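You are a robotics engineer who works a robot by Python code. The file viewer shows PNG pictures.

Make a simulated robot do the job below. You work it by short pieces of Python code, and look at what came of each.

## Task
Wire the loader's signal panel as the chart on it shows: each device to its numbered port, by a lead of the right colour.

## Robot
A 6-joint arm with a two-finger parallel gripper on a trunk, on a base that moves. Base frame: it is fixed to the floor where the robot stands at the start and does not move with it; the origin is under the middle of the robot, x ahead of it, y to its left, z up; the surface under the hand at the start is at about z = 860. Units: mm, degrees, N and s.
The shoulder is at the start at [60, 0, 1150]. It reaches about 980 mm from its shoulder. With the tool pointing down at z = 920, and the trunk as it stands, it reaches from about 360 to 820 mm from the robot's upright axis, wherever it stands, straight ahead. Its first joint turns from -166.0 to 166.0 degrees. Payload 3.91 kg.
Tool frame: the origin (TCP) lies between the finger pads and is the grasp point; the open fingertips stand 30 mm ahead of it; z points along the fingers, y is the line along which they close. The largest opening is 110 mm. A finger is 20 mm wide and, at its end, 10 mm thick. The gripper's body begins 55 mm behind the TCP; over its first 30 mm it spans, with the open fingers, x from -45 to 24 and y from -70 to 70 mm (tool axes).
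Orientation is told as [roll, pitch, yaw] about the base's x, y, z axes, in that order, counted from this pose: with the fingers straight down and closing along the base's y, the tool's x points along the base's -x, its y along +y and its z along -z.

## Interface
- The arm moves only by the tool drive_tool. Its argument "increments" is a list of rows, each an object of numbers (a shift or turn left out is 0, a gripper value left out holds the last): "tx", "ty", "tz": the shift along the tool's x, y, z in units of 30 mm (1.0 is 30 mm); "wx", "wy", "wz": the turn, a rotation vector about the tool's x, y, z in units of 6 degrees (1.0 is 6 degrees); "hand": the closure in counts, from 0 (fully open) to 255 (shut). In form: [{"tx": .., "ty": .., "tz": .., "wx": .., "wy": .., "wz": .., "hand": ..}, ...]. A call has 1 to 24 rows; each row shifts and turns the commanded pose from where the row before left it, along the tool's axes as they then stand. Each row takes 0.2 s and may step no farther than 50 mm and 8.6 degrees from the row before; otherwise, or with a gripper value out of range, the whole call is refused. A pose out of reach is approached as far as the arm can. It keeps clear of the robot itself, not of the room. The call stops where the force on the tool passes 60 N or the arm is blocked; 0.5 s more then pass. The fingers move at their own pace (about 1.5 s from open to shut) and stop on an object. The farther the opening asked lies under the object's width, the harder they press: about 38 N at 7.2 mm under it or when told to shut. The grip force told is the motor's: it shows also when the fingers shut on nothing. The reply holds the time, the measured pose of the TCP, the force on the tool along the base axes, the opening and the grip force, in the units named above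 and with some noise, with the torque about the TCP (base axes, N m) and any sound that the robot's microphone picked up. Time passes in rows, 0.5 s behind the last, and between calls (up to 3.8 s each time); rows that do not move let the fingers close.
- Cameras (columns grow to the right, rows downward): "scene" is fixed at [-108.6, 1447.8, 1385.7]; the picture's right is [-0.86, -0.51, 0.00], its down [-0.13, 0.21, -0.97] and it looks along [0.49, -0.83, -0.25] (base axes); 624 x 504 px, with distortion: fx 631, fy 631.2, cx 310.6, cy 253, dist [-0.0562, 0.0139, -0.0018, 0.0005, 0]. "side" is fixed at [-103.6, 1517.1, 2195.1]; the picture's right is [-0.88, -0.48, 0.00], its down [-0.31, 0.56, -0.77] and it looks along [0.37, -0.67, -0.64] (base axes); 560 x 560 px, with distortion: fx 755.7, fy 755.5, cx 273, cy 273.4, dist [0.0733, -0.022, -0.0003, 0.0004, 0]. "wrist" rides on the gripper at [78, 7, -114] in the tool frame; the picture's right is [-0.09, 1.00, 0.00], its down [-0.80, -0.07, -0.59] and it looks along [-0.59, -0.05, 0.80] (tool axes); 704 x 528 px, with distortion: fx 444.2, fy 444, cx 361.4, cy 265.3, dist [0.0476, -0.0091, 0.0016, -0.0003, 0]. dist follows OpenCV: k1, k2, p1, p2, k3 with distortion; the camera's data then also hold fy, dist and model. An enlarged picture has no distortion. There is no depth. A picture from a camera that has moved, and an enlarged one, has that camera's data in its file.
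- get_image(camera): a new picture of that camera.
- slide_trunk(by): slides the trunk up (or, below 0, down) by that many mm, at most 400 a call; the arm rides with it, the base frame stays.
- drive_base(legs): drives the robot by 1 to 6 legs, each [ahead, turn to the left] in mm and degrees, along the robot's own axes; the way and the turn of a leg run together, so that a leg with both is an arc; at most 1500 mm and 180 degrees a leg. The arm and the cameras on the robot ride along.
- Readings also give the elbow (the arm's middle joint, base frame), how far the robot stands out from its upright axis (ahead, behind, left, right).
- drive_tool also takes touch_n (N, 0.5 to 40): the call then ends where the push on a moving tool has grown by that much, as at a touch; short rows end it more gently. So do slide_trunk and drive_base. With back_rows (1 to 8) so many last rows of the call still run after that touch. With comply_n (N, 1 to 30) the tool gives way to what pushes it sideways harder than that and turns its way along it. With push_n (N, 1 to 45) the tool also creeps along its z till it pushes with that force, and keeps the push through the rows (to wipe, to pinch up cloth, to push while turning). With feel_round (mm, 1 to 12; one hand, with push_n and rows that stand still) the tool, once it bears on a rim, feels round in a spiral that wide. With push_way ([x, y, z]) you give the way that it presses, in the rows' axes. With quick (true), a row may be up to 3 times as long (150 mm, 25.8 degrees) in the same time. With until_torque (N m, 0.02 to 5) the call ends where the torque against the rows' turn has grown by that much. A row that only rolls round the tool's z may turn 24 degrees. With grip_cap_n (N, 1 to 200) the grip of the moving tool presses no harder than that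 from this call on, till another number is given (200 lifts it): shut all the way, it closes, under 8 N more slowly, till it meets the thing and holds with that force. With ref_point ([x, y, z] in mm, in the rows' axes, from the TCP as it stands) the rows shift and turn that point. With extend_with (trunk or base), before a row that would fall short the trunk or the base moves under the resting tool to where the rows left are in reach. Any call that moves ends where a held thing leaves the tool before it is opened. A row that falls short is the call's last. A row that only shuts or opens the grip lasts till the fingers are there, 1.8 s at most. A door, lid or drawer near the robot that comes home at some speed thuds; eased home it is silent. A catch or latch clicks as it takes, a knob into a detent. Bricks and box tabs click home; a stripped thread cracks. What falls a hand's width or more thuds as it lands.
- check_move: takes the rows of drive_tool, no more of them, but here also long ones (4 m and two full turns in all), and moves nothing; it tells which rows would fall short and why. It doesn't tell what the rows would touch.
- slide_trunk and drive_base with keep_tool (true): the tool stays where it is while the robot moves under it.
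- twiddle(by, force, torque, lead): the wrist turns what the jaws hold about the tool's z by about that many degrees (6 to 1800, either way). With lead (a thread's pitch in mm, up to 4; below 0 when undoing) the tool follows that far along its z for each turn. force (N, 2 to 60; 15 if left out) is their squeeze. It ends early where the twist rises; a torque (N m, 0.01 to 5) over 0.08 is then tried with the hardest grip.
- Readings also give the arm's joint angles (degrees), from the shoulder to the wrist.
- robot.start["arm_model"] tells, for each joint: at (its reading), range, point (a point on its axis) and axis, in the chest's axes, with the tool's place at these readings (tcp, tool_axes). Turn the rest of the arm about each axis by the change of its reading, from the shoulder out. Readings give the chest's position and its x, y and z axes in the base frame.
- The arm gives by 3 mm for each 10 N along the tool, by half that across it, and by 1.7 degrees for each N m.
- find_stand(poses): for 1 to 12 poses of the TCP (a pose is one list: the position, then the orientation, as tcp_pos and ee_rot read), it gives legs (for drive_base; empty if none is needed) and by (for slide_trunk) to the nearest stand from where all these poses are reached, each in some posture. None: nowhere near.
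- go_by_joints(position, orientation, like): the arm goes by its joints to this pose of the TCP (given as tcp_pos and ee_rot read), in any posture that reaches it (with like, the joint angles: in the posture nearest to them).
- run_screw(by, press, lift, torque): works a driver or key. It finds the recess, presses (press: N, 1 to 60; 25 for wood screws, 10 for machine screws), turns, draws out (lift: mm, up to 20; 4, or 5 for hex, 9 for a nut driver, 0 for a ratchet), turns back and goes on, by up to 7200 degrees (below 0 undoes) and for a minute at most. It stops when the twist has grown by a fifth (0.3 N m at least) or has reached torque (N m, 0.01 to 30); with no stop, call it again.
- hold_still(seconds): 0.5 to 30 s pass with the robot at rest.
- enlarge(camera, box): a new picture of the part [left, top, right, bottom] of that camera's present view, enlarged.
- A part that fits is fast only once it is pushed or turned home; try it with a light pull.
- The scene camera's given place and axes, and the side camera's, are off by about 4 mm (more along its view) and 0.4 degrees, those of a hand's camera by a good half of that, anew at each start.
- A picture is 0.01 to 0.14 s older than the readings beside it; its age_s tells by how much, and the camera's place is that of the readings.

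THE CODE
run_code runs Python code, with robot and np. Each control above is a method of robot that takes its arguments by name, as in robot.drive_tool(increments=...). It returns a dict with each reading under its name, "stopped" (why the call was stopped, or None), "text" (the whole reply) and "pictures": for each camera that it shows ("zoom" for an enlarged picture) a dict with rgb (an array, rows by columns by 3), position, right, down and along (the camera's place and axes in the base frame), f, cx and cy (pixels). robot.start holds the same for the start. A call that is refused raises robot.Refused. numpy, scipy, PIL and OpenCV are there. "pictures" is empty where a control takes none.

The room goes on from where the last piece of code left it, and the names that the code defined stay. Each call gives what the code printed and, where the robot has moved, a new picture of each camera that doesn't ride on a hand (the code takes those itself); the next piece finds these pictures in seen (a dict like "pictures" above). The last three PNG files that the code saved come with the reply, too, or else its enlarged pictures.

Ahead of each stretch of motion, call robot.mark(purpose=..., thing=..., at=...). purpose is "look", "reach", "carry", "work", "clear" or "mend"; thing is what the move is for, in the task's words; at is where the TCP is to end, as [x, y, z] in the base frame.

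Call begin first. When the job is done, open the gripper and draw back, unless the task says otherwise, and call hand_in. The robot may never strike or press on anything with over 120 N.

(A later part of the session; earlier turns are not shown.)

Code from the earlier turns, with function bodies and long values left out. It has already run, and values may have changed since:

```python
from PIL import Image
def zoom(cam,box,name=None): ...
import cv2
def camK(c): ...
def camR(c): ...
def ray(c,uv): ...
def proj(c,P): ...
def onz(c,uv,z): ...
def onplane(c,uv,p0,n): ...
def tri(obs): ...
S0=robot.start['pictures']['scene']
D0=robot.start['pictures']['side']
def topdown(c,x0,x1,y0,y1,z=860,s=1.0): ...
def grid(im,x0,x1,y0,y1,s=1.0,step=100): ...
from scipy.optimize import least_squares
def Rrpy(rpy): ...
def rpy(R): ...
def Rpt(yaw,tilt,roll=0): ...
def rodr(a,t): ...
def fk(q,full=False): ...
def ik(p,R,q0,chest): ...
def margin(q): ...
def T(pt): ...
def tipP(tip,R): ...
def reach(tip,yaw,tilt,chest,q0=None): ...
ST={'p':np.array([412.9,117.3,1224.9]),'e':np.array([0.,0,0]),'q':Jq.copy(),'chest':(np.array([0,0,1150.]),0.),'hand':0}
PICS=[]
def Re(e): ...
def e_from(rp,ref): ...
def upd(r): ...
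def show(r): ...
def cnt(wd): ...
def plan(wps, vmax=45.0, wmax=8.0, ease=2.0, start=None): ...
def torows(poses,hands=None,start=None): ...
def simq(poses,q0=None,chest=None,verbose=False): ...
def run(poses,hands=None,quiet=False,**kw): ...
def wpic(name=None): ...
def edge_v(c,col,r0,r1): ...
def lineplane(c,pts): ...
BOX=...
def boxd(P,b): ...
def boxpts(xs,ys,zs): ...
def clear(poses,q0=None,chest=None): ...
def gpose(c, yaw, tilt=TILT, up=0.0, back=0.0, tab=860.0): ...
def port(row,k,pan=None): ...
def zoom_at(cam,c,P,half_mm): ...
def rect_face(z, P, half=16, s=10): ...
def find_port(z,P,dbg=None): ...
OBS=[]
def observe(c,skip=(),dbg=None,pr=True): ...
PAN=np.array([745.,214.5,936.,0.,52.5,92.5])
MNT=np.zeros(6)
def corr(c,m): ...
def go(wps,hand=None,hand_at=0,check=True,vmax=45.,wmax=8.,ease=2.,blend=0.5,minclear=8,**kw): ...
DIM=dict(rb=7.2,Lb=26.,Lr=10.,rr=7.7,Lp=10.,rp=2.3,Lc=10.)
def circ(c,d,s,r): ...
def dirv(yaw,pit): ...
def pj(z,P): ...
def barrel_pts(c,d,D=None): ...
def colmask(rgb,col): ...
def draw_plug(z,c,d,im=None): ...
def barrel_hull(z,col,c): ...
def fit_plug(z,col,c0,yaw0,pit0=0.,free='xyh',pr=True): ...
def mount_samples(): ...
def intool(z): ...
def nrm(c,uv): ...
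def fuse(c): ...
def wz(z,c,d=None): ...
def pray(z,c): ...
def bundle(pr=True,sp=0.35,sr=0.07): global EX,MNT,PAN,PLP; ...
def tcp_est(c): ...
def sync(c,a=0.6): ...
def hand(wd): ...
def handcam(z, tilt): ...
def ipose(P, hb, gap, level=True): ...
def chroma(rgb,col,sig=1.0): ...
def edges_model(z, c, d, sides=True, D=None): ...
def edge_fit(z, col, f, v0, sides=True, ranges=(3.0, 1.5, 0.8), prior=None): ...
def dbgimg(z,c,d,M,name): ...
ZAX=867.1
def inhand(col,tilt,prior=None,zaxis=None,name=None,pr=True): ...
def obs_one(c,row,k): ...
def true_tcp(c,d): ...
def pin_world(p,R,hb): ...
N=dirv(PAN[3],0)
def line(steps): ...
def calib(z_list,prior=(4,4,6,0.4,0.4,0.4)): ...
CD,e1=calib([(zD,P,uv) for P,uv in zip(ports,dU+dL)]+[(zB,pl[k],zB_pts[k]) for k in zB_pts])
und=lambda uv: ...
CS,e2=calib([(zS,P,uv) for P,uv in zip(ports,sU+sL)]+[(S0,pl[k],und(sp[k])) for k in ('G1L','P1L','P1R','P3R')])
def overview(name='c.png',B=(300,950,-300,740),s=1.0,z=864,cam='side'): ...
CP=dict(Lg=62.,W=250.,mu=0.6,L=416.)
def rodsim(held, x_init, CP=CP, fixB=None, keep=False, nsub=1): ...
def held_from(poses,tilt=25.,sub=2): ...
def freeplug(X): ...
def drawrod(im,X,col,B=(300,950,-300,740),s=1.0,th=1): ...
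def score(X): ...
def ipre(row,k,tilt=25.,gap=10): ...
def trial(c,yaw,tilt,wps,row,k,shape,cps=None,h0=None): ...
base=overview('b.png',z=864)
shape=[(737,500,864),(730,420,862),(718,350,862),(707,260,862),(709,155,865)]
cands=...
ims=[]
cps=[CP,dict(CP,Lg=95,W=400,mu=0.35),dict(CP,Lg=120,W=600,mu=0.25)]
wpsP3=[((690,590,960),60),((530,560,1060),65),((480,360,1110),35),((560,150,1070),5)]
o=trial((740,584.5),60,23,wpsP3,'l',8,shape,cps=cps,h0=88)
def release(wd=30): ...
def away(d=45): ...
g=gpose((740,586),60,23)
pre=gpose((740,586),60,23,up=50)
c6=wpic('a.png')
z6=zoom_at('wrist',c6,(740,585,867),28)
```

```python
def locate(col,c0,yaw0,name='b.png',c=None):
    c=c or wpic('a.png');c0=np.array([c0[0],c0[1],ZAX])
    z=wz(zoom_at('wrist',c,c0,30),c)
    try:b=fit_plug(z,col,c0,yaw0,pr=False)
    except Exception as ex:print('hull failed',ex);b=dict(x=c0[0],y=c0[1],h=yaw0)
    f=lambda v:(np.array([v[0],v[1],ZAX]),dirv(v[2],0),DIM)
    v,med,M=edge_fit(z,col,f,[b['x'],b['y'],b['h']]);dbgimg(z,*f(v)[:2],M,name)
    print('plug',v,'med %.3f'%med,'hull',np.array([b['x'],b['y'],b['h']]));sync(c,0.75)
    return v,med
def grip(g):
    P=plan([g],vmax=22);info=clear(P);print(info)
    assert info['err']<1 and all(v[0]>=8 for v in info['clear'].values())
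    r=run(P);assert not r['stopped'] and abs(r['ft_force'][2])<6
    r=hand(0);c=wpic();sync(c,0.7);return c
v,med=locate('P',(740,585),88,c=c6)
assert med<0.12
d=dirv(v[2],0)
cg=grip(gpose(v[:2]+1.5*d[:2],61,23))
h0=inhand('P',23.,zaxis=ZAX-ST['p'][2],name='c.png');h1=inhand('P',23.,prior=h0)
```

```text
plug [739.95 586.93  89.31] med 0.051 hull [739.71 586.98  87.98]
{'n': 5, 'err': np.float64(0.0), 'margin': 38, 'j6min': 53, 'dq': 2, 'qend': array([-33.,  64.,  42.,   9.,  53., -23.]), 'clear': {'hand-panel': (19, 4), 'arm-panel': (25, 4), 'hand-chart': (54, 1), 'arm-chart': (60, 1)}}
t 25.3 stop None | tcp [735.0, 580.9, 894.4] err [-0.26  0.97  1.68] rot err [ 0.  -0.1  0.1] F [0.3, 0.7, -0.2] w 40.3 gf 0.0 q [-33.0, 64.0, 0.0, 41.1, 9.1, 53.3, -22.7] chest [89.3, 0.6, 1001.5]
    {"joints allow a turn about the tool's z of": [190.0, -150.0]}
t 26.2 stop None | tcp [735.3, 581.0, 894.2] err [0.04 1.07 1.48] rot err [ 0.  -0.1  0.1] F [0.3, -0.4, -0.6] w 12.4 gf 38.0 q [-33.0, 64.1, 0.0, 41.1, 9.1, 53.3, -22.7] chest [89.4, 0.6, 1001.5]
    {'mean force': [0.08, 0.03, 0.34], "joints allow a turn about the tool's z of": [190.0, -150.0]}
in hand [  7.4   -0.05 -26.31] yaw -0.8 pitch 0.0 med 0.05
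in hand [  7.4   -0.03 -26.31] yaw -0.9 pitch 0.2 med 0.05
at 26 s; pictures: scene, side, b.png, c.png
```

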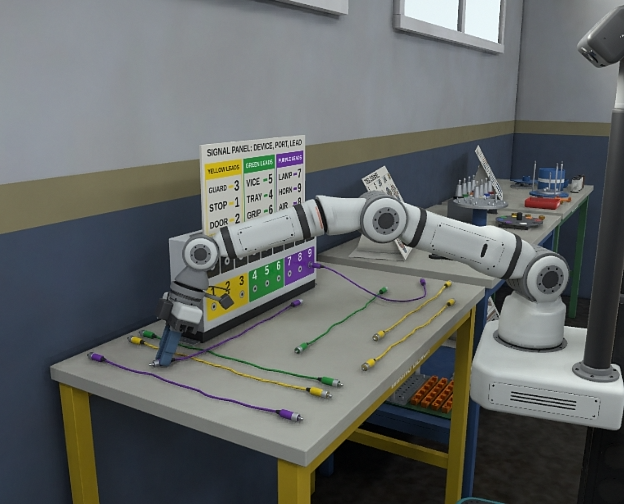

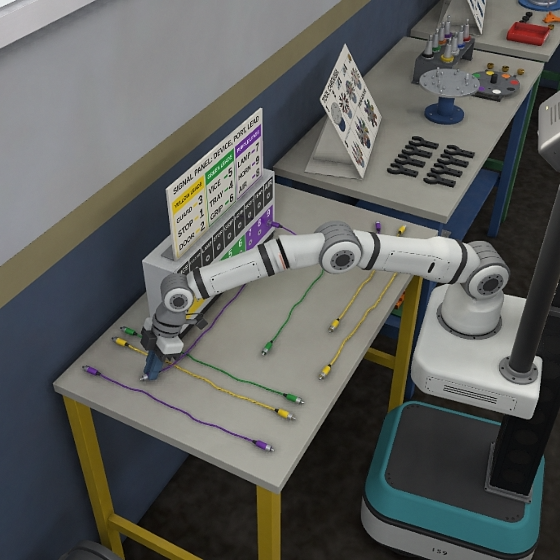

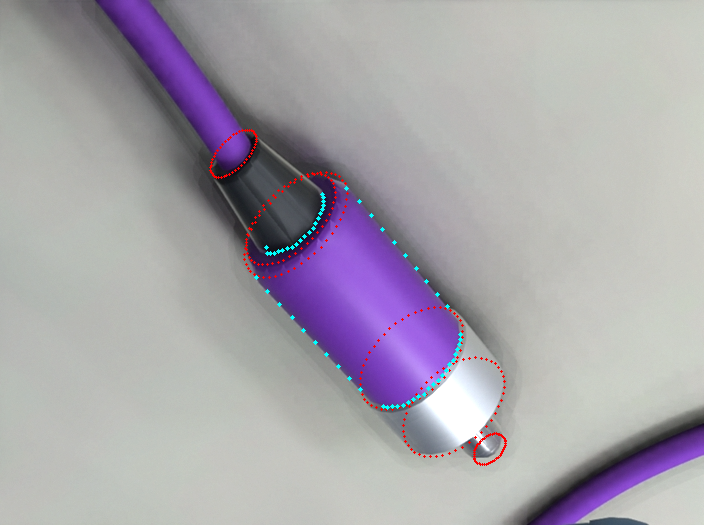

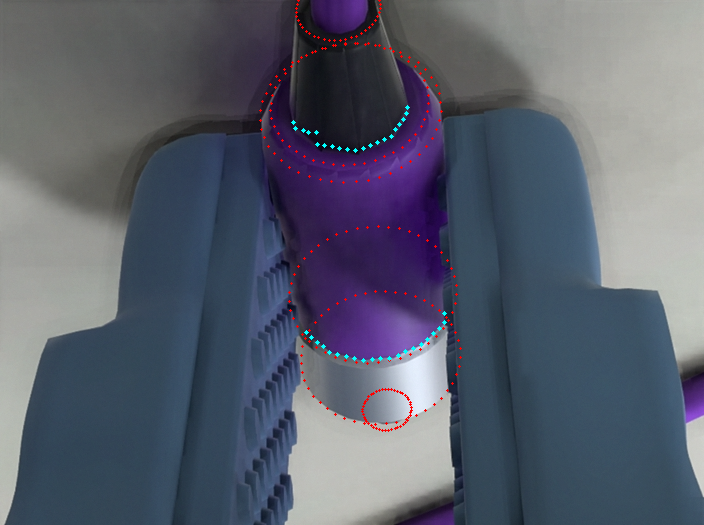

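```python
def held(col,tilt,cg,name='c.png'):
    h=inhand(col,tilt,zaxis=ZAX-tcp_est(cg)[0][2],name=name);assert h['med']<0.15,'bad fit';return h
def fit_port(c,row,k):
    # the port's place in the hand's frame from this picture (panel model as a prior)
    idx=[i for i,cc in enumerate(PICS) if cc is c][0];got=[]
    for kk in range(max(1,k-2),min(9,k+2)+1):
        if (row,kk) in FILLED:continue
        try:o=obs_one(c,row,kk)
        except Exception as ex:o=None
        if o is not None:got.append((kk,o[0][1:].round(1).tolist(),o[1]))
    print('ports seen',got)
    ob=[o for o in OBS if o[0]==idx];assert any(o[2]==k for o in ob),'port not seen'
    def res(d):
        cc=corr(fuse(c),MNT+d);R=camR(cc);out=[d[:3]/0.5,d[3:]/0.08]
        for o in ob:
            q=R@(port(o[1],o[2])-cc['position']);out.append((q[:2]/q[2]-o[3])*q[2]/(0.05 if o[2]==k else 0.25))
        return np.concatenate(out)
    d=least_squares(res,np.zeros(6),loss='soft_l1').x;return true_tcp(c,d)
FILLED={('l',9)}
def aim(col,row,k,h0,names=('a.png','c.png')):
    c=wpic(names[0]);hb=inhand(col,h0['tilt'],prior=h0,name=names[1]);p,R=fit_port(c,row,k)
    hb2=dict(hb,d=dirv(hb['h']*0.7,(hb['p']-0.5)))
    t,d=pin_world(p,R,hb2);off=t-port(row,k);print('pin - port',off,'axis yaw %.1f pitch %.1f'%(np.degrees(d[1])-PAN[3],np.degrees(d[2])))
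    return off,d
def side_check(row,k,off,name='b.png'):
    ims=[];P=port(row,k)
    for cam,C in (('scene',CS),('side',CD)):
        z=corr(zoom_at(cam,corr(S0 if cam=='scene' else D0,C),P+[-20,0,0],50),C);u=pj(z,np.array([P,P+off,P+off-8*N]))
        x0,y0=int(u[0,0]-30),int(u[0,1]-45);im=cv2.resize(z['rgb'][y0:y0+100,x0:x0+120],None,fx=6,fy=6,interpolation=cv2.INTER_CUBIC);im=np.clip(im*1.4,0,255).astype(np.uint8)
        for a in u:cv2.drawMarker(im,(int((a[0]-x0+0.5)*6),int((a[1]-y0+0.5)*6)),(255,0,0),cv2.MARKER_CROSS,14,1)
        ims.append(im)
    Image.fromarray(np.hstack(ims)).save(name)
h0=held('P',23.,cg)
def carry(h0,row,k,wps,what,gap=9,vmax=40,**kw):
    pi=ipose(port(row,k),h0,gap,level=False);tl=h0['tilt']
    robot.mark(purpose='carry',thing=what,at=list(map(float,ipose(port(row,k),h0,-10,False)[0])))
    return go([(p,(y,tl,0)) for p,y in wps]+[(pi[0]-[18,0,-3],pi[1]),pi],vmax=vmax,**kw)
r=carry(h0,'l',8,wpsP3,'plug of the purple lead into port 8')
off,d=aim('P','l',8,h0);side_check('l',8,off)
```

```text
in hand [  7.79  -0.06 -26.6 ] yaw -0.9 pitch 0.0 med 0.06
{'n': 26, 'err': np.float64(0.0), 'margin': 25, 'j6min': 25, 'dq': 7, 'qend': array([  3.,  19., 112.,  -5.,  26.,  10.]), 'clear': {'hand-panel': (24, 0), 'arm-panel': (30, 0)}}
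t 29.3 stop None | tcp [481.9, 384.6, 1106.3] err [ 0.8  -2.65 -2.46] rot err [-0.03 -0.1   0.  ] F [-0.2, 0.5, 0.2] w 12.4 gf 38.7 q [-40.4, 4.1, 0.0, 107.7, -5.7, 45.7, 13.7] chest [89.6, 1.0, 1001.4]
    {"joints allow a turn about the tool's z of": [160.0, -180.0]}
t 32.5 stop None | tcp [697.1, 58.1, 961.2] err [ 1.25 -0.49 -0.7 ] rot err [0.23 0.2  0.1 ] F [-0.6, -0.6, 0.1] w 12.4 gf 37.9 q [3.7, 19.5, 0.0, 111.8, -4.5, 25.7, 8.9] chest [89.5, 0.5, 1001.4]
    {"joints allow a turn about the tool's z of": [160.0, -180.0]}
in hand [  7.77  -0.11 -26.62] yaw -0.2 pitch 0.3 med 0.05
ports seen [(6, [-0.3, 0.4], 0.96), (7, [-0.4, 0.4], 0.96), (8, [-0.4, 0.3], 0.94)]
pin - port [-8.01  0.72 -0.34] axis yaw 0.1 pitch -0.1
at 33 s; pictures: scene, side, a.png, c.png, b.png
```

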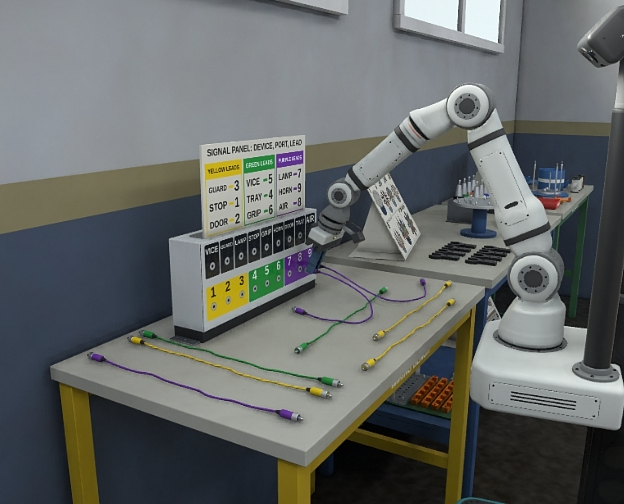

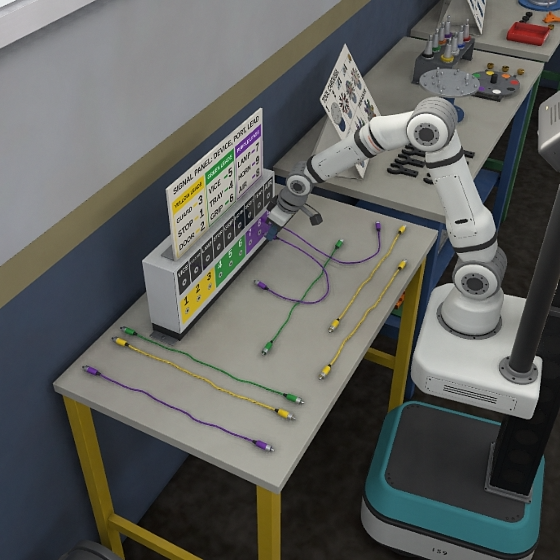

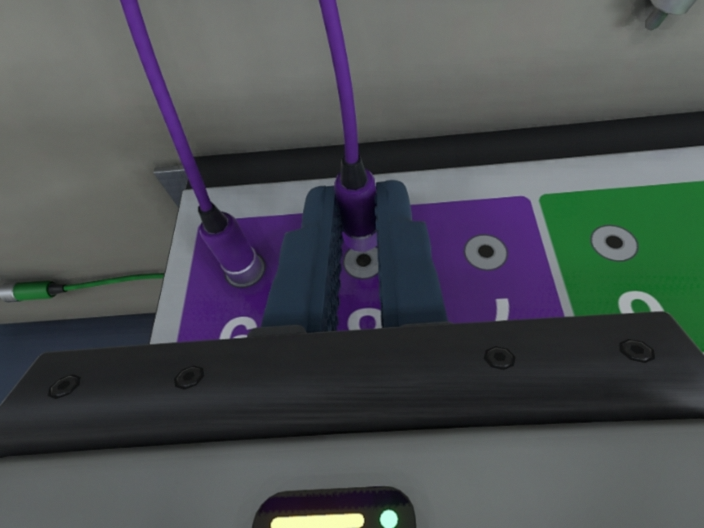

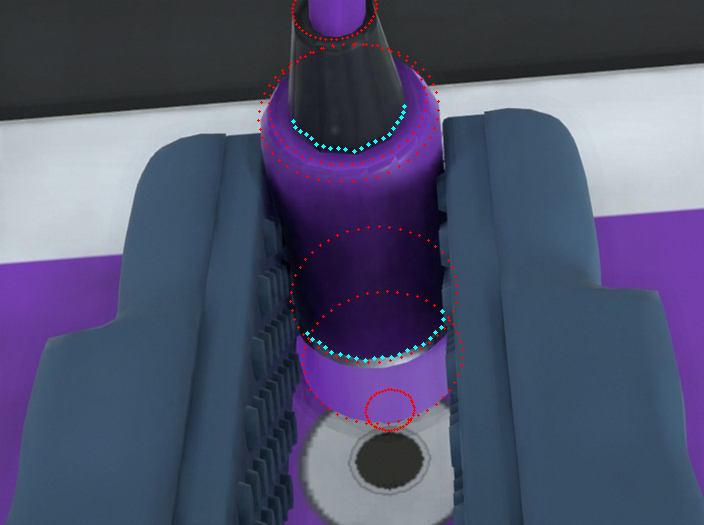

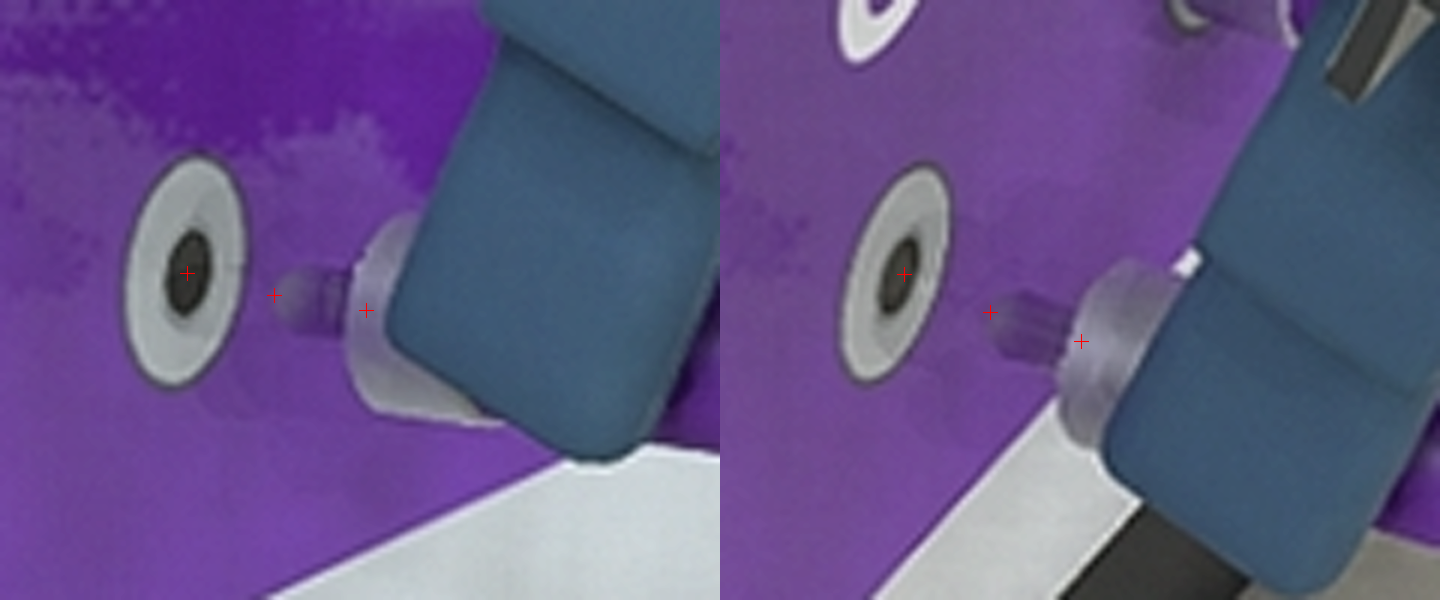

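```python
def insert(off,row,k,what,extra=4.3):
    gap=-off@N;lat=-(off+gap*N);tot=gap+10+extra
    robot.mark(purpose='work',thing=what,at=list(map(float,ST['p']+lat+(gap+10)*N)))
    x0=np.array(ST['r']['tcp_pos'])@N
    a=min(3.,gap/2.5);rest=tot-2*a;n=int(np.ceil(rest/3.2))
    r=run(line([a*N+0.65*lat,a*N+0.35*lat]+[rest/n*N]*n+[(0,0,0)]*2),touch_n=18)
    trav=np.array(r['tcp_pos'])@N-x0;print('travel %.1f of %.1f'%(trav,gap+10),'heard',r.get('heard'))
    ok=(not r['stopped']) and 'snap' in str(r.get('heard')) and abs(trav-gap-10)<2.2
    if not ok:return False
    Fx=-np.array(r['mean force'])@N;back=(Fx+2.2)*0.41;x1=np.array(r['tcp_pos'])@N
    r=run(line([-0.55*back*N,-0.45*back*N,(0,0,0),(0,0,0)]));Fp=np.array(r['mean force'])@N
    print('pull %.1f N, gave %.1f mm'%(Fp,x1-np.array(r['tcp_pos'])@N));FILLED.add((row,k))
    return Fp>0.6 and x1-np.array(r['tcp_pos'])@N<2.5 and not r.get('heard')
ok=insert(off,'l',8,'plug of the purple lead into port 8');print(ok)
overview('b.png',z=867,B=(400,800,-50,450),s=2)
zoom('scene',[280,235,350,292],'a.png');
```

```text
t 34.8 stop None | tcp [715.8, 58.4, 961.4] err [-2.99  0.71 -0.49] rot err [ 0.12 -0.6   0.05] F [-9.5, -0.8, 0.6] w 12.4 gf 37.8 q [4.0, 21.9, 0.0, 107.8, -3.9, 27.9, 8.0] chest [87.5, -0.6, 1001.5]
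    {'mean force': [-9.1, -0.08, 0.49], "joints allow a turn about the tool's z of": [160.0, -180.0], 'heard': 'snap'}
travel 18.7 of 18.0 heard snap
t 35.6 stop None | tcp [715.6, 58.5, 961.0] err [ 1.45  0.83 -0.89] rot err [ 0.02  0.1  -0.05] F [0.3, -3.2, 0.4] w 12.4 gf 37.6 q [3.9, 21.6, 0.0, 108.5, -4.5, 26.9, 8.7] chest [88.1, 0.9, 1000.3]
    {'mean force': [0.55, -2.39, -0.31], "joints allow a turn about the tool's z of": [160.0, -180.0]}
pull 0.5 N, gave 0.2 mm
False
at 36 s; pictures: scene, side, b.png, a.png
```

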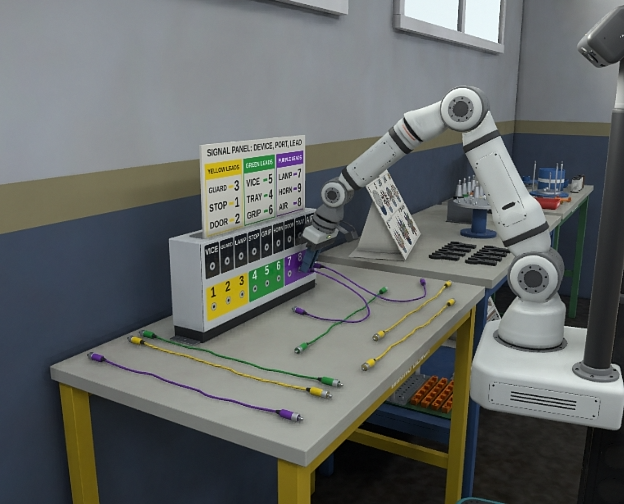

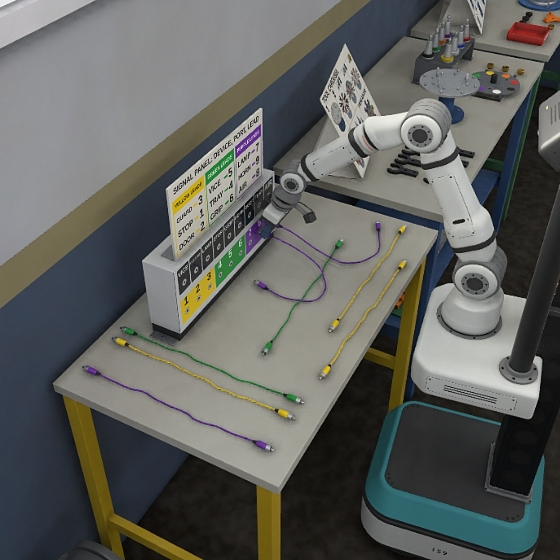

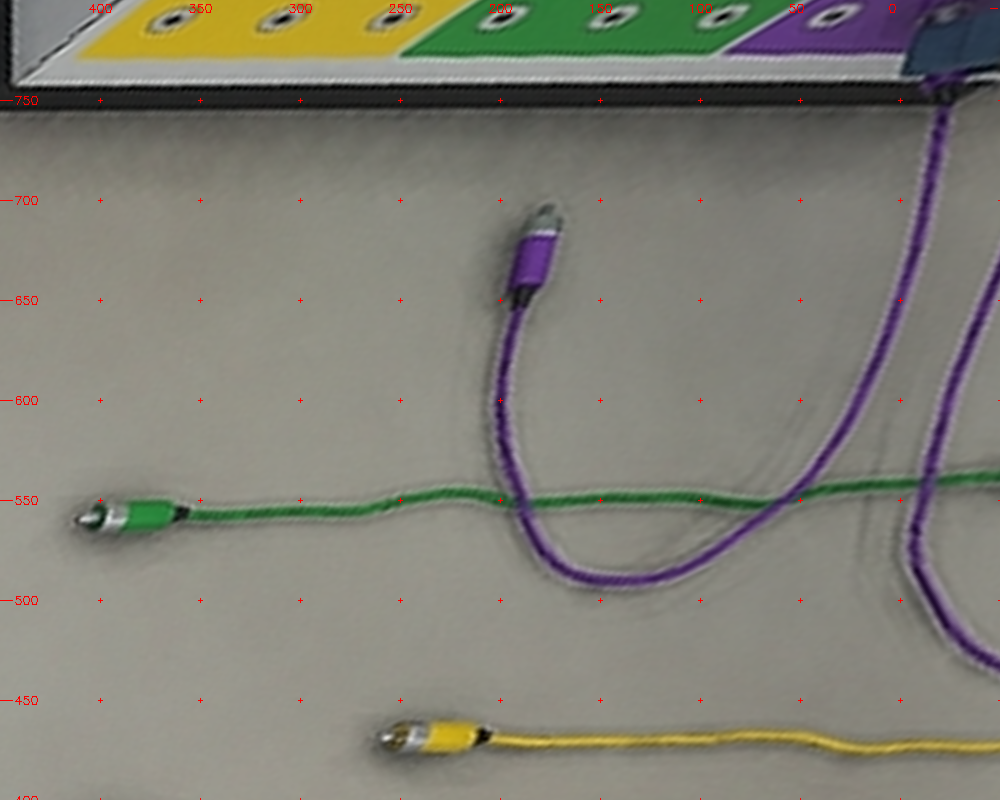

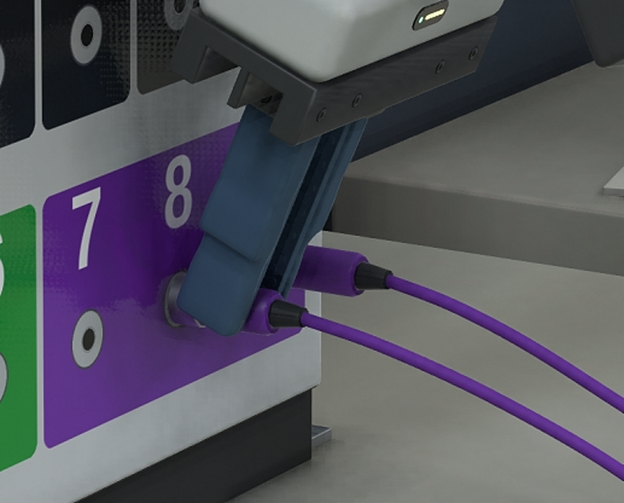

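```python
import inspect
def insert(off,row,k,what,extra=4.3):
    gap=-off@N;lat=-(off+gap*N);tot=gap+10+extra
    robot.mark(purpose='work',thing=what,at=list(map(float,ST['p']+lat+(gap+10)*N)))
    x0=np.array(ST['r']['tcp_pos'])@N
    a=min(3.,gap/2.5);rest=tot-2*a;n=int(np.ceil(rest/3.2))
    r=run(line([a*N+0.65*lat,a*N+0.35*lat]+[rest/n*N]*n+[(0,0,0)]*2),touch_n=18)
    trav=np.array(r['tcp_pos'])@N-x0;print('travel %.1f of %.1f'%(trav,gap+10),'heard',r.get('heard'))
    ok=(not r['stopped']) and 'snap' in str(r.get('heard')) and abs(trav-gap-10)<2.2
    if not ok:return False
    Fx=-np.array(r['mean force'])@N;back=Fx*0.42+1.8;x1=np.array(r['tcp_pos'])@N
    r=run(line([-0.55*back*N,-0.45*back*N,(0,0,0),(0,0,0)]));Fp=np.array(r['mean force'])@N
    print('pull %.1f N, gave %.1f mm'%(Fp,x1-np.array(r['tcp_pos'])@N));FILLED.add((row,k))
    return x1-np.array(r['tcp_pos'])@N<2.0 and not r.get('heard')
def fetch(col,c,yaw,via,what,tilt=25.,wd=30,up=50,first=True):
    g=gpose(c,yaw,tilt);pre=gpose(c,yaw,tilt,up=up)
    robot.mark(purpose='reach',thing=what,at=list(map(float,g[0])))
    r=go(([away(45)] if first else [])+[(p,(y,tilt,0)) for p,y in via]+[pre],hand=None if wd==30 else wd,hand_at=4)
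    assert not r['stopped']
    return locate(col,c,yaw)
def take(col,v,tilt=25.,dz=-0.5):
    g=gpose(v[:2],v[2],tilt,up=dz);cg=grip(g);return held(col,tilt,cg)
release(30)
v,med=fetch('P',(669,184),-12,[((672,120,1000),-6)],'plug of the purple lead for AIR')
assert med<0.12
h0=take('P',v)
```

```text
t 36.4 stop None | tcp [715.2, 58.4, 960.8] err [ 1.05  0.73 -1.09] rot err [ 0.02  0.1  -0.05] F [0.0, -0.5, 0.5] w 30.5 gf 0.1 q [3.8, 21.6, 0.0, 108.5, -4.6, 26.9, 8.8] chest [88.0, 1.1, 1000.3]
    {'mean force': [0.25, -0.92, 0.09], "joints allow a turn about the tool's z of": [160.0, -180.0]}
{'n': 7, 'err': np.float64(0.0), 'margin': 33, 'j6min': 28, 'dq': 16, 'qend': array([-15.,  21., 114., -32.,  29.,  62.]), 'clear': {'hand-panel': (11, 0), 'hand-chart': (43, 1)}}
t 38.2 stop None | tcp [657.2, 185.8, 942.0] err [-1.35 -0.42 -0.62] rot err [ 0.  -0.3  0. ] F [-0.2, 0.2, -0.8] w 30.5 gf 0.0 q [-15.0, 21.0, 0.0, 113.6, -31.2, 28.7, 61.7] chest [87.9, 1.2, 1000.3]
    {"joints allow a turn about the tool's z of": [110.0, -230.0]}
plug [665.42 183.79 -14.94] med 0.075 hull [666.07 183.54 -14.65]
{'n': 5, 'err': np.float64(0.0), 'margin': 31, 'j6min': 24, 'dq': 5, 'qend': array([-16.,  26., 116., -41.,  24.,  76.]), 'clear': {}}
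t 39.4 stop None | tcp [656.0, 186.4, 892.2] err [ 0.9  -0.14  0.08] rot err [0.04 0.   0.2 ] F [-0.3, -0.7, 0.5] w 30.5 gf 0.0 q [-15.6, 25.8, 0.0, 115.7, -40.9, 24.1, 75.4] chest [88.1, 1.2, 1000.3]
    {"joints allow a turn about the tool's z of": [90.0, -250.0]}
t 40.2 stop None | tcp [656.1, 186.5, 892.1] err [ 1.   -0.04 -0.02] rot err [0.04 0.   0.2 ] F [0.4, -0.9, 0.3] w 12.3 gf 38.3 q [-15.6, 25.9, 0.0, 115.6, -40.9, 24.1, 75.4] chest [88.0, 1.1, 1000.2]
    {'mean force': [-0.03, -0.02, -0.04], "joints allow a turn about the tool's z of": [90.0, -250.0]}
in hand [ 10.6   -0.19 -25.67] yaw 0.1 pitch 0.0 med 0.11
at 40 s; pictures: scene, side, a.png, b.png, c.png
```

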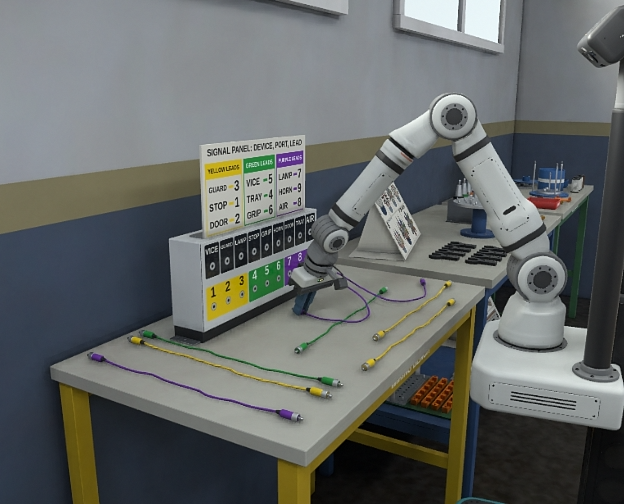

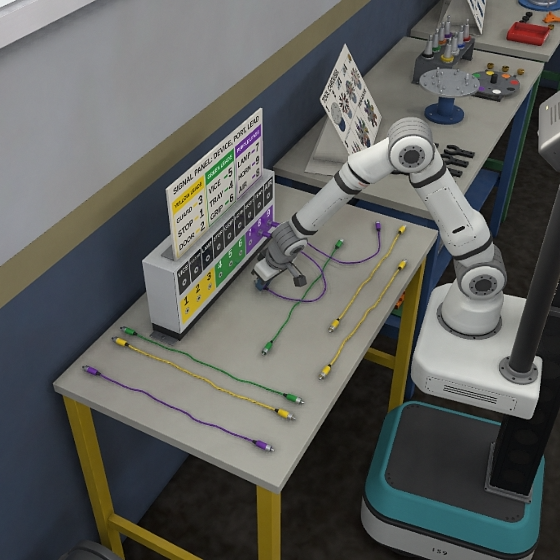

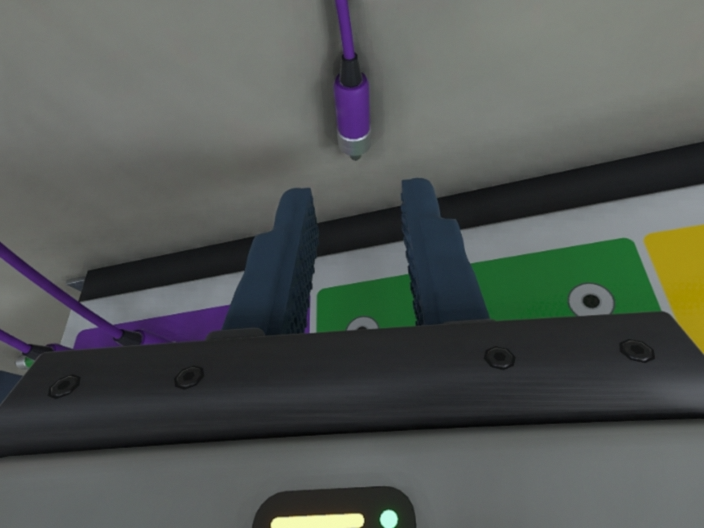

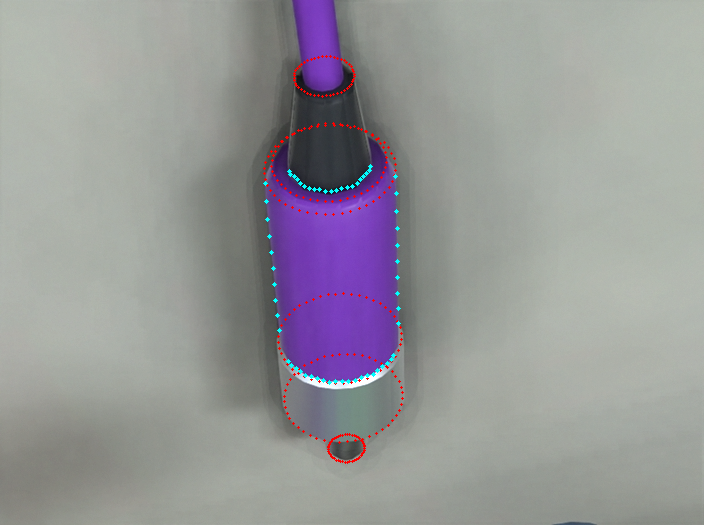

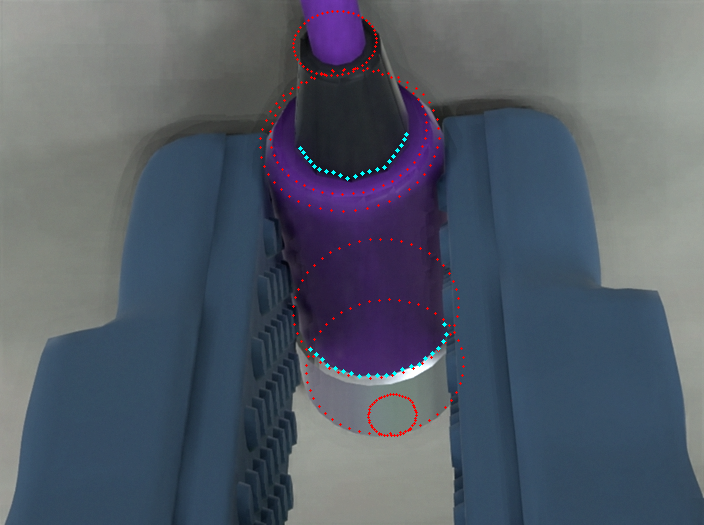

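```python
r=carry(h0,'u',9,[((655,180,960),-13),((660,90,1048),-5)],'plug of the purple lead into AIR')
off,d=aim('P','u',9,h0);side_check('u',9,off)
```

```text
{'n': 10, 'err': np.float64(0.0), 'margin': 32, 'j6min': 25, 'dq': 12, 'qend': array([ 10.,  12., 107.,   1.,  36.,  -1.]), 'clear': {'hand-panel': (52, 9), 'hand-chart': (51, 9)}}
t 42.7 stop None | tcp [692.4, 6.2, 1053.4] err [-0.88  0.35 -0.1 ] rot err [-0.37  0.3   0.2 ] F [0.0, 0.1, -0.1] w 12.3 gf 38.2 q [10.0, 11.5, 0.0, 107.5, 0.9, 35.7, -1.4] chest [87.8, 1.0, 1000.3]
    {"joints allow a turn about the tool's z of": [170.0, -170.0]}
in hand [ 10.61  -0.11 -25.67] yaw -0.4 pitch 1.1 med 0.06
ports seen [(7, [-0.4, -0.7], 0.96), (8, [-0.4, -0.7], 0.96), (9, [-0.4, -0.8], 0.91)]
pin - port [-9.27  0.83  1.3 ] axis yaw -0.4 pitch 0.9
at 43 s; pictures: scene, side, a.png, c.png, b.png
```

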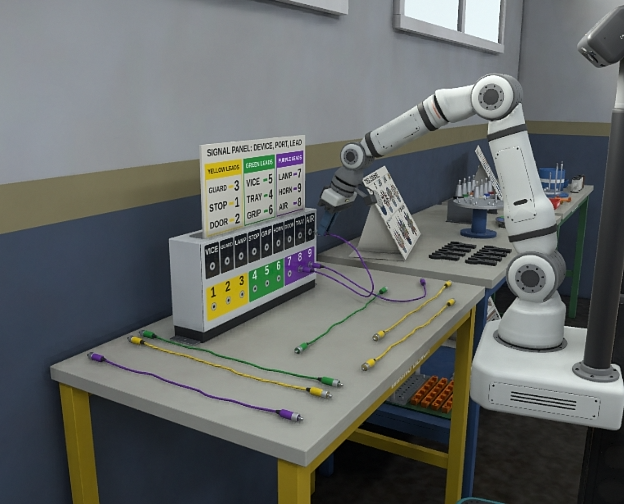

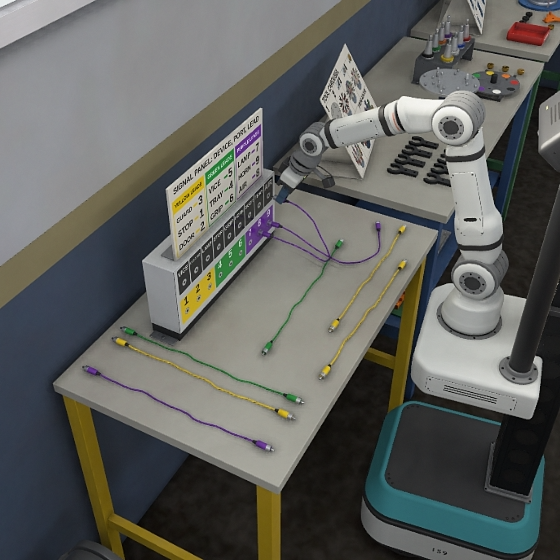

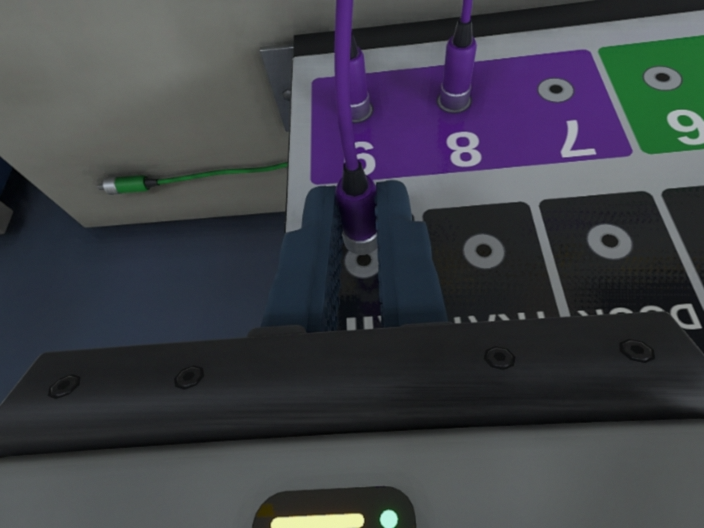

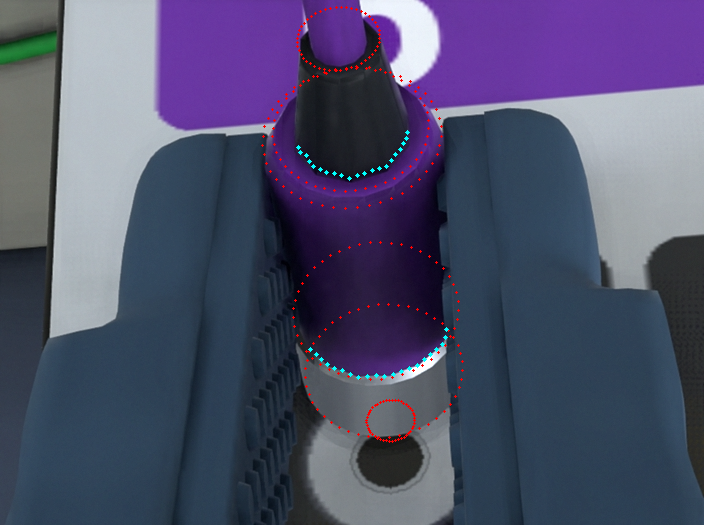

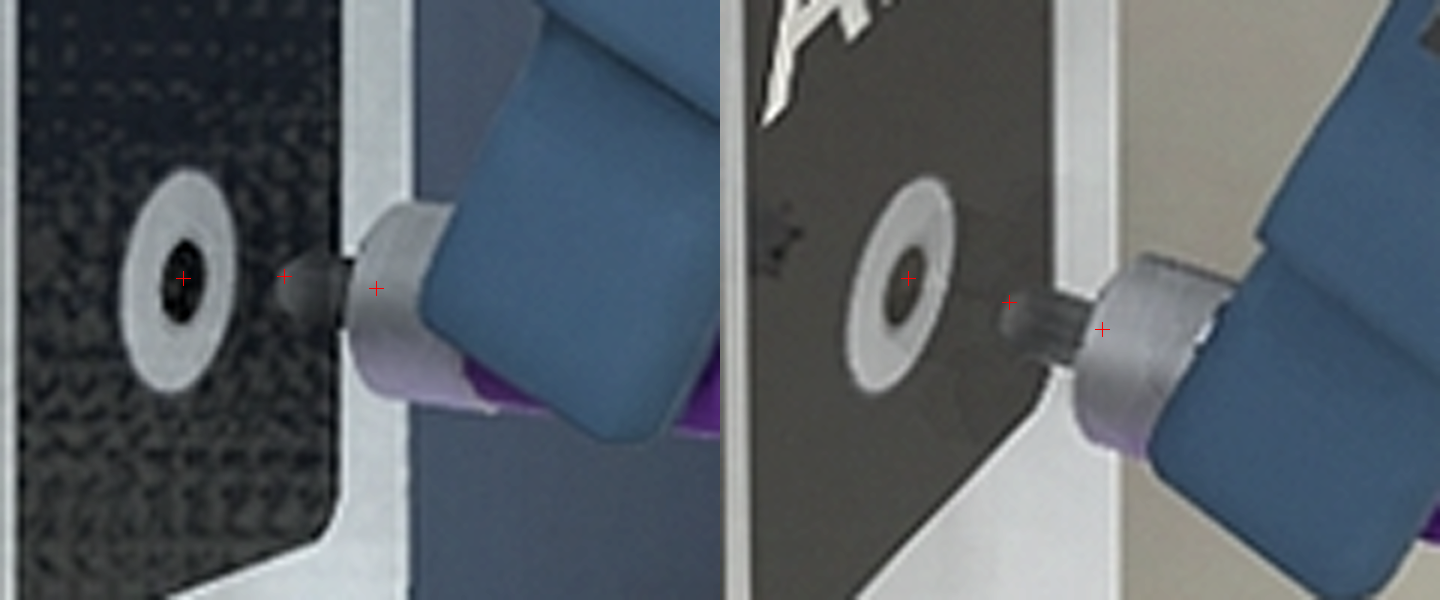

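```python
ok=insert(np.array([-8.9,0.8,0.9]),'u',9,'plug of the purple lead into AIR');print(ok)
PAN[1]-=0.4;PAN[5]=92.0
base=overview('b.png',z=864)
shapeG1=[(544,340,862),(549,230,862),(549,60,862),(562,-60,865)]
ims=[]
for wps,k in [([((552,350,950),85),((620,260,1000),40)],6),([((552,360,960),88),((600,330,1040),50),((640,220,1010),10)],6),([((552,350,950),85),((620,300,990),40)],4),([((552,350,950),85),((620,280,990),40)],5)]:
    o=trial((542,378),92,25,wps,'l',k,shapeG1)[0];im=base.copy()
    for X in o[::5]:drawrod(im,X,(120,120,255))
    drawrod(im,o[-1],(255,0,0),th=2);ims.append(cv2.resize(im,None,fx=0.7,fy=0.7,interpolation=cv2.INTER_AREA))
Image.fromarray(np.vstack([np.hstack(ims[:2]),np.hstack(ims[2:])])).save('c.png')
```

```text
t 45.2 stop None | tcp [712.2, 5.7, 1051.9] err [-3.84  0.41 -0.65] rot err [-0.08 -0.35  0.3 ] F [-8.9, 0.6, -0.1] w 12.3 gf 38.4 q [10.1, 14.5, 0.0, 103.6, 1.0, 37.3, -1.5] chest [86.8, 2.1, 1000.4]
    {'mean force': [-9.03, 1.01, 0.5], "joints allow a turn about the tool's z of": [170.0, -170.0], 'heard': 'snap'}
travel 19.8 of 18.9 heard snap
t 46.3 stop None | tcp [711.9, 5.5, 1051.4] err [ 1.45  0.23 -1.15] rot err [0.12 0.25 0.2 ] F [4.0, 2.5, -0.8] w 12.3 gf 38.1 q [10.2, 13.9, 0.0, 104.5, 1.2, 36.2, -1.9] chest [88.3, 1.9, 1000.9]
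    {'mean force': [2.85, 2.11, -0.21], "joints allow a turn about the tool's z of": [170.0, -170.0]}
pull 2.9 N, gave 0.3 mm
True
[(array([ 569., -111.,  866.]), -50)] {'n': 15, 'err': np.float64(0.0), 'margin': 32, 'j6min': 25, 'dq': 12, 'clear': {'hand-panel': (34, 14)}}
[(array([568., -72., 866.]), -42)] {'n': 17, 'err': np.float64(0.0), 'margin': 33, 'j6min': 26, 'dq': 11, 'clear': {'hand-panel': (34, 16)}}
[(array([565., -97., 866.]), -83)] {'n': 15, 'err': np.float64(0.0), 'margin': 34, 'j6min': 27, 'dq': 14, 'clear': {'hand-panel': (34, 14)}}
[(array([ 568., -106.,  866.]), -65)] {'n': 15, 'err': np.float64(0.0), 'margin': 34, 'j6min': 26, 'dq': 13, 'clear': {'hand-panel': (34, 14)}}
at 46 s; pictures: scene, side, b.png, c.png
```

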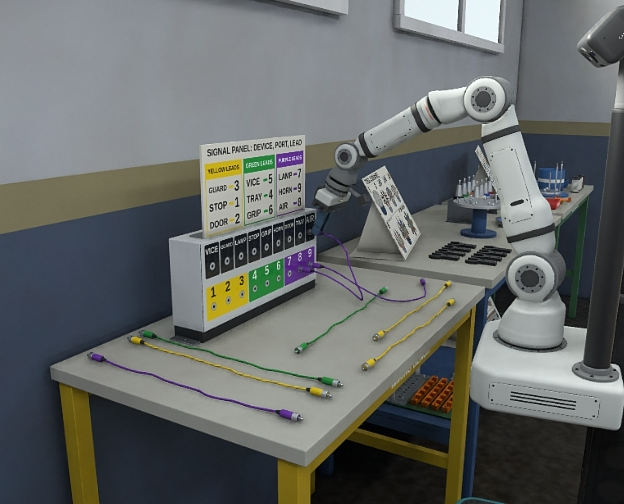

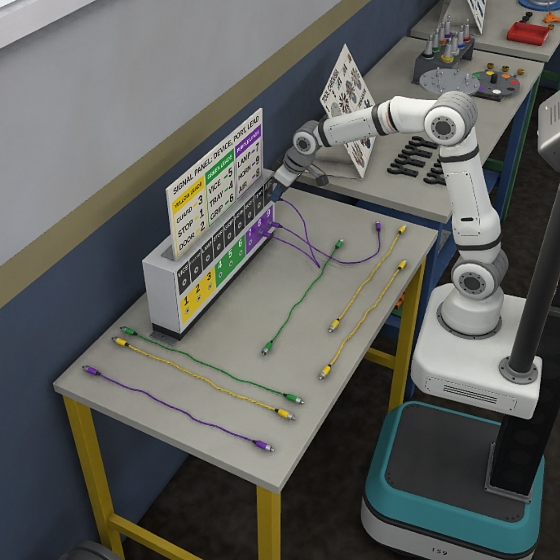

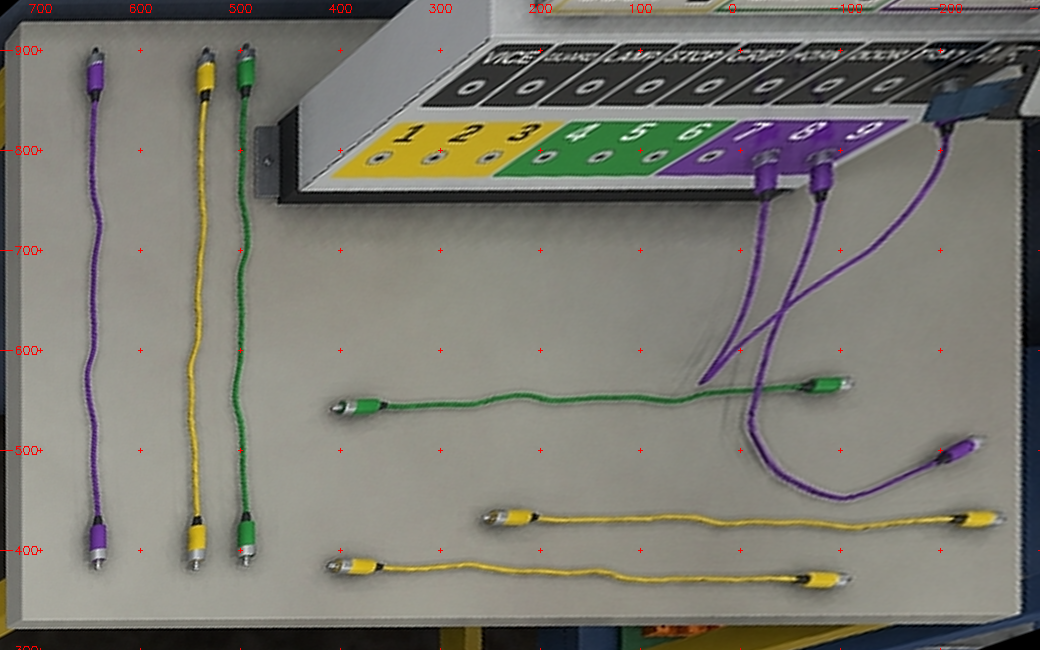

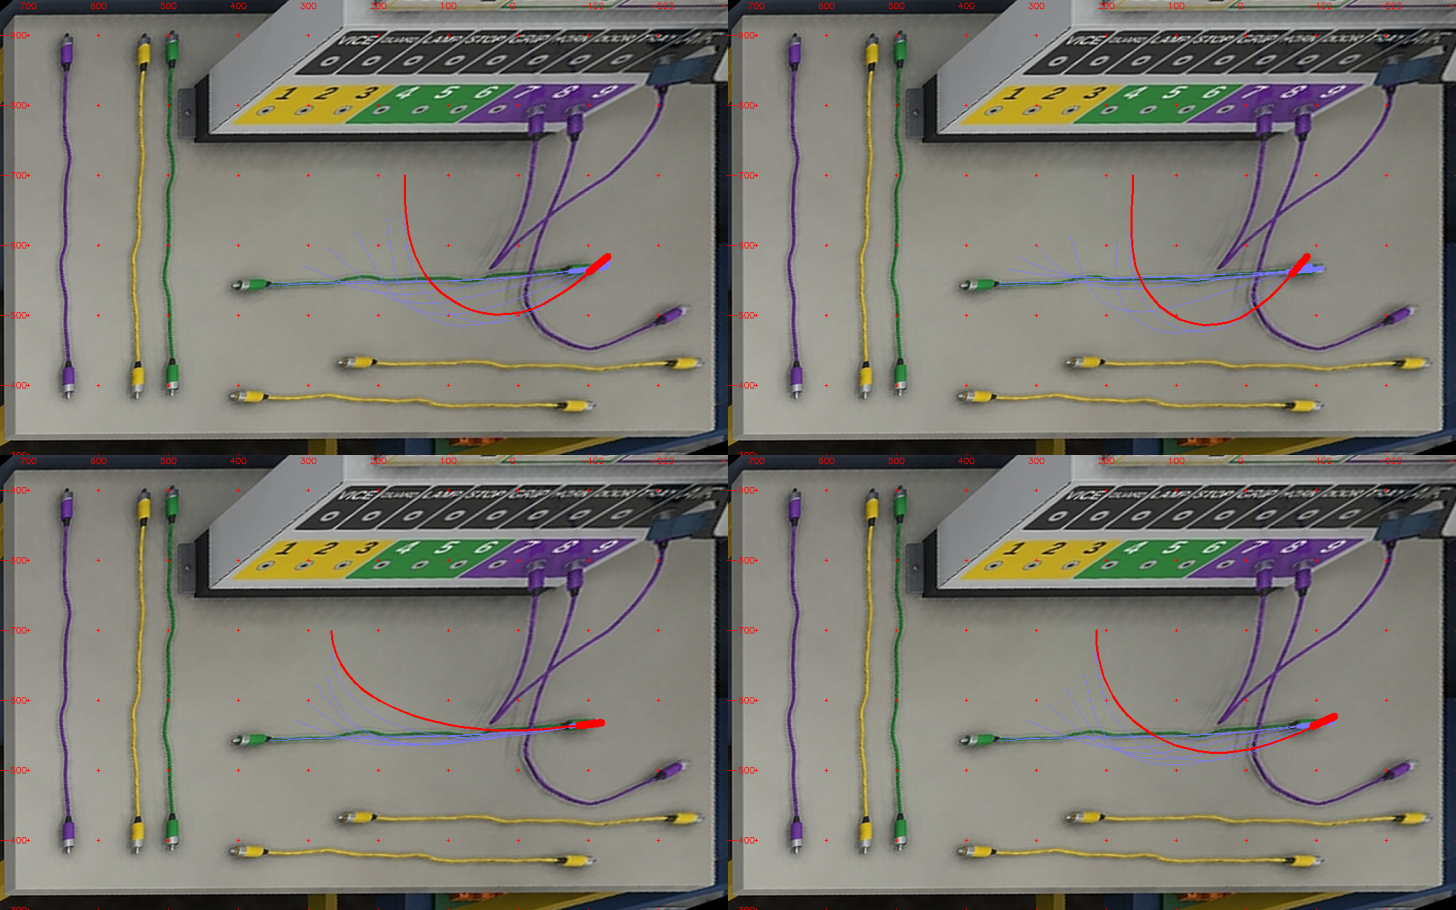

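```python
release(30)
v,med=fetch('G',(541,378),92,[((620,170,1085),25),((555,335,1000),75)],'plug of the green lead for port 6')
assert med<0.12
h0=take('G',v)
```

```text
t 47.1 stop None | tcp [709.7, 4.7, 1053.2] err [-0.75 -0.57  0.65] rot err [ 0.32 -0.15  0.  ] F [-0.3, -0.4, -0.8] w 30.8 gf 0.0 q [10.2, 13.9, 0.0, 104.3, 0.8, 36.8, -1.6] chest [87.8, 1.7, 1000.9]
    {'mean force': [1.01, 0.66, -0.27], "joints allow a turn about the tool's z of": [170.0, -170.0]}
{'n': 16, 'err': np.float64(0.0), 'margin': 33, 'j6min': 37, 'dq': 9, 'qend': array([-25.,  22., 111.,  36.,  38., -85.]), 'clear': {'hand-panel': (54, 0), 'hand-chart': (38, 0)}}
t 50.8 stop None | tcp [542.9, 367.3, 942.1] err [ 1.53 -0.03 -0.52] rot err [ 0.2 -0.3 -0.3] F [0.0, 0.3, 0.2] w 30.8 gf 0.2 q [-25.0, 22.4, 0.0, 111.4, 35.3, 37.5, -84.6] chest [87.8, 1.7, 1000.9]
    {"joints allow a turn about the tool's z of": [250.0, -80.0]}
plug [541.72 377.59  92.61] med 0.044 hull [541.66 377.92  92.  ]
{'n': 5, 'err': np.float64(0.0), 'margin': 34, 'j6min': 33, 'dq': 3, 'qend': array([-25.,  27., 113.,  42.,  33., -93.]), 'clear': {}}
t 52.3 stop None | tcp [542.6, 368.8, 891.7] err [ 0.4   1.88 -0.42] rot err [-0.11  0.1   0.3 ] F [-0.6, -0.3, -0.9] w 30.8 gf 0.0 q [-24.7, 27.5, 0.0, 113.0, 41.7, 33.1, -92.7] chest [87.9, 1.8, 1000.9]
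    {"joints allow a turn about the tool's z of": [260.0, -80.0]}
t 53.0 stop None | tcp [542.8, 368.8, 891.4] err [ 0.6   1.88 -0.72] rot err [-0.11  0.1   0.3 ] F [-0.2, 0.0, 0.7] w 12.2 gf 37.8 q [-24.7, 27.5, 0.0, 112.9, 41.7, 33.1, -92.7] chest [87.9, 1.7, 1000.9]
    {'mean force': [0.1, -0.03, 0.42], "joints allow a turn about the tool's z of": [260.0, -80.0]}
in hand [ 10.05  -0.14 -24.45] yaw -0.1 pitch 0.0 med 0.12
at 53 s; pictures: scene, side, a.png, b.png, c.png
```

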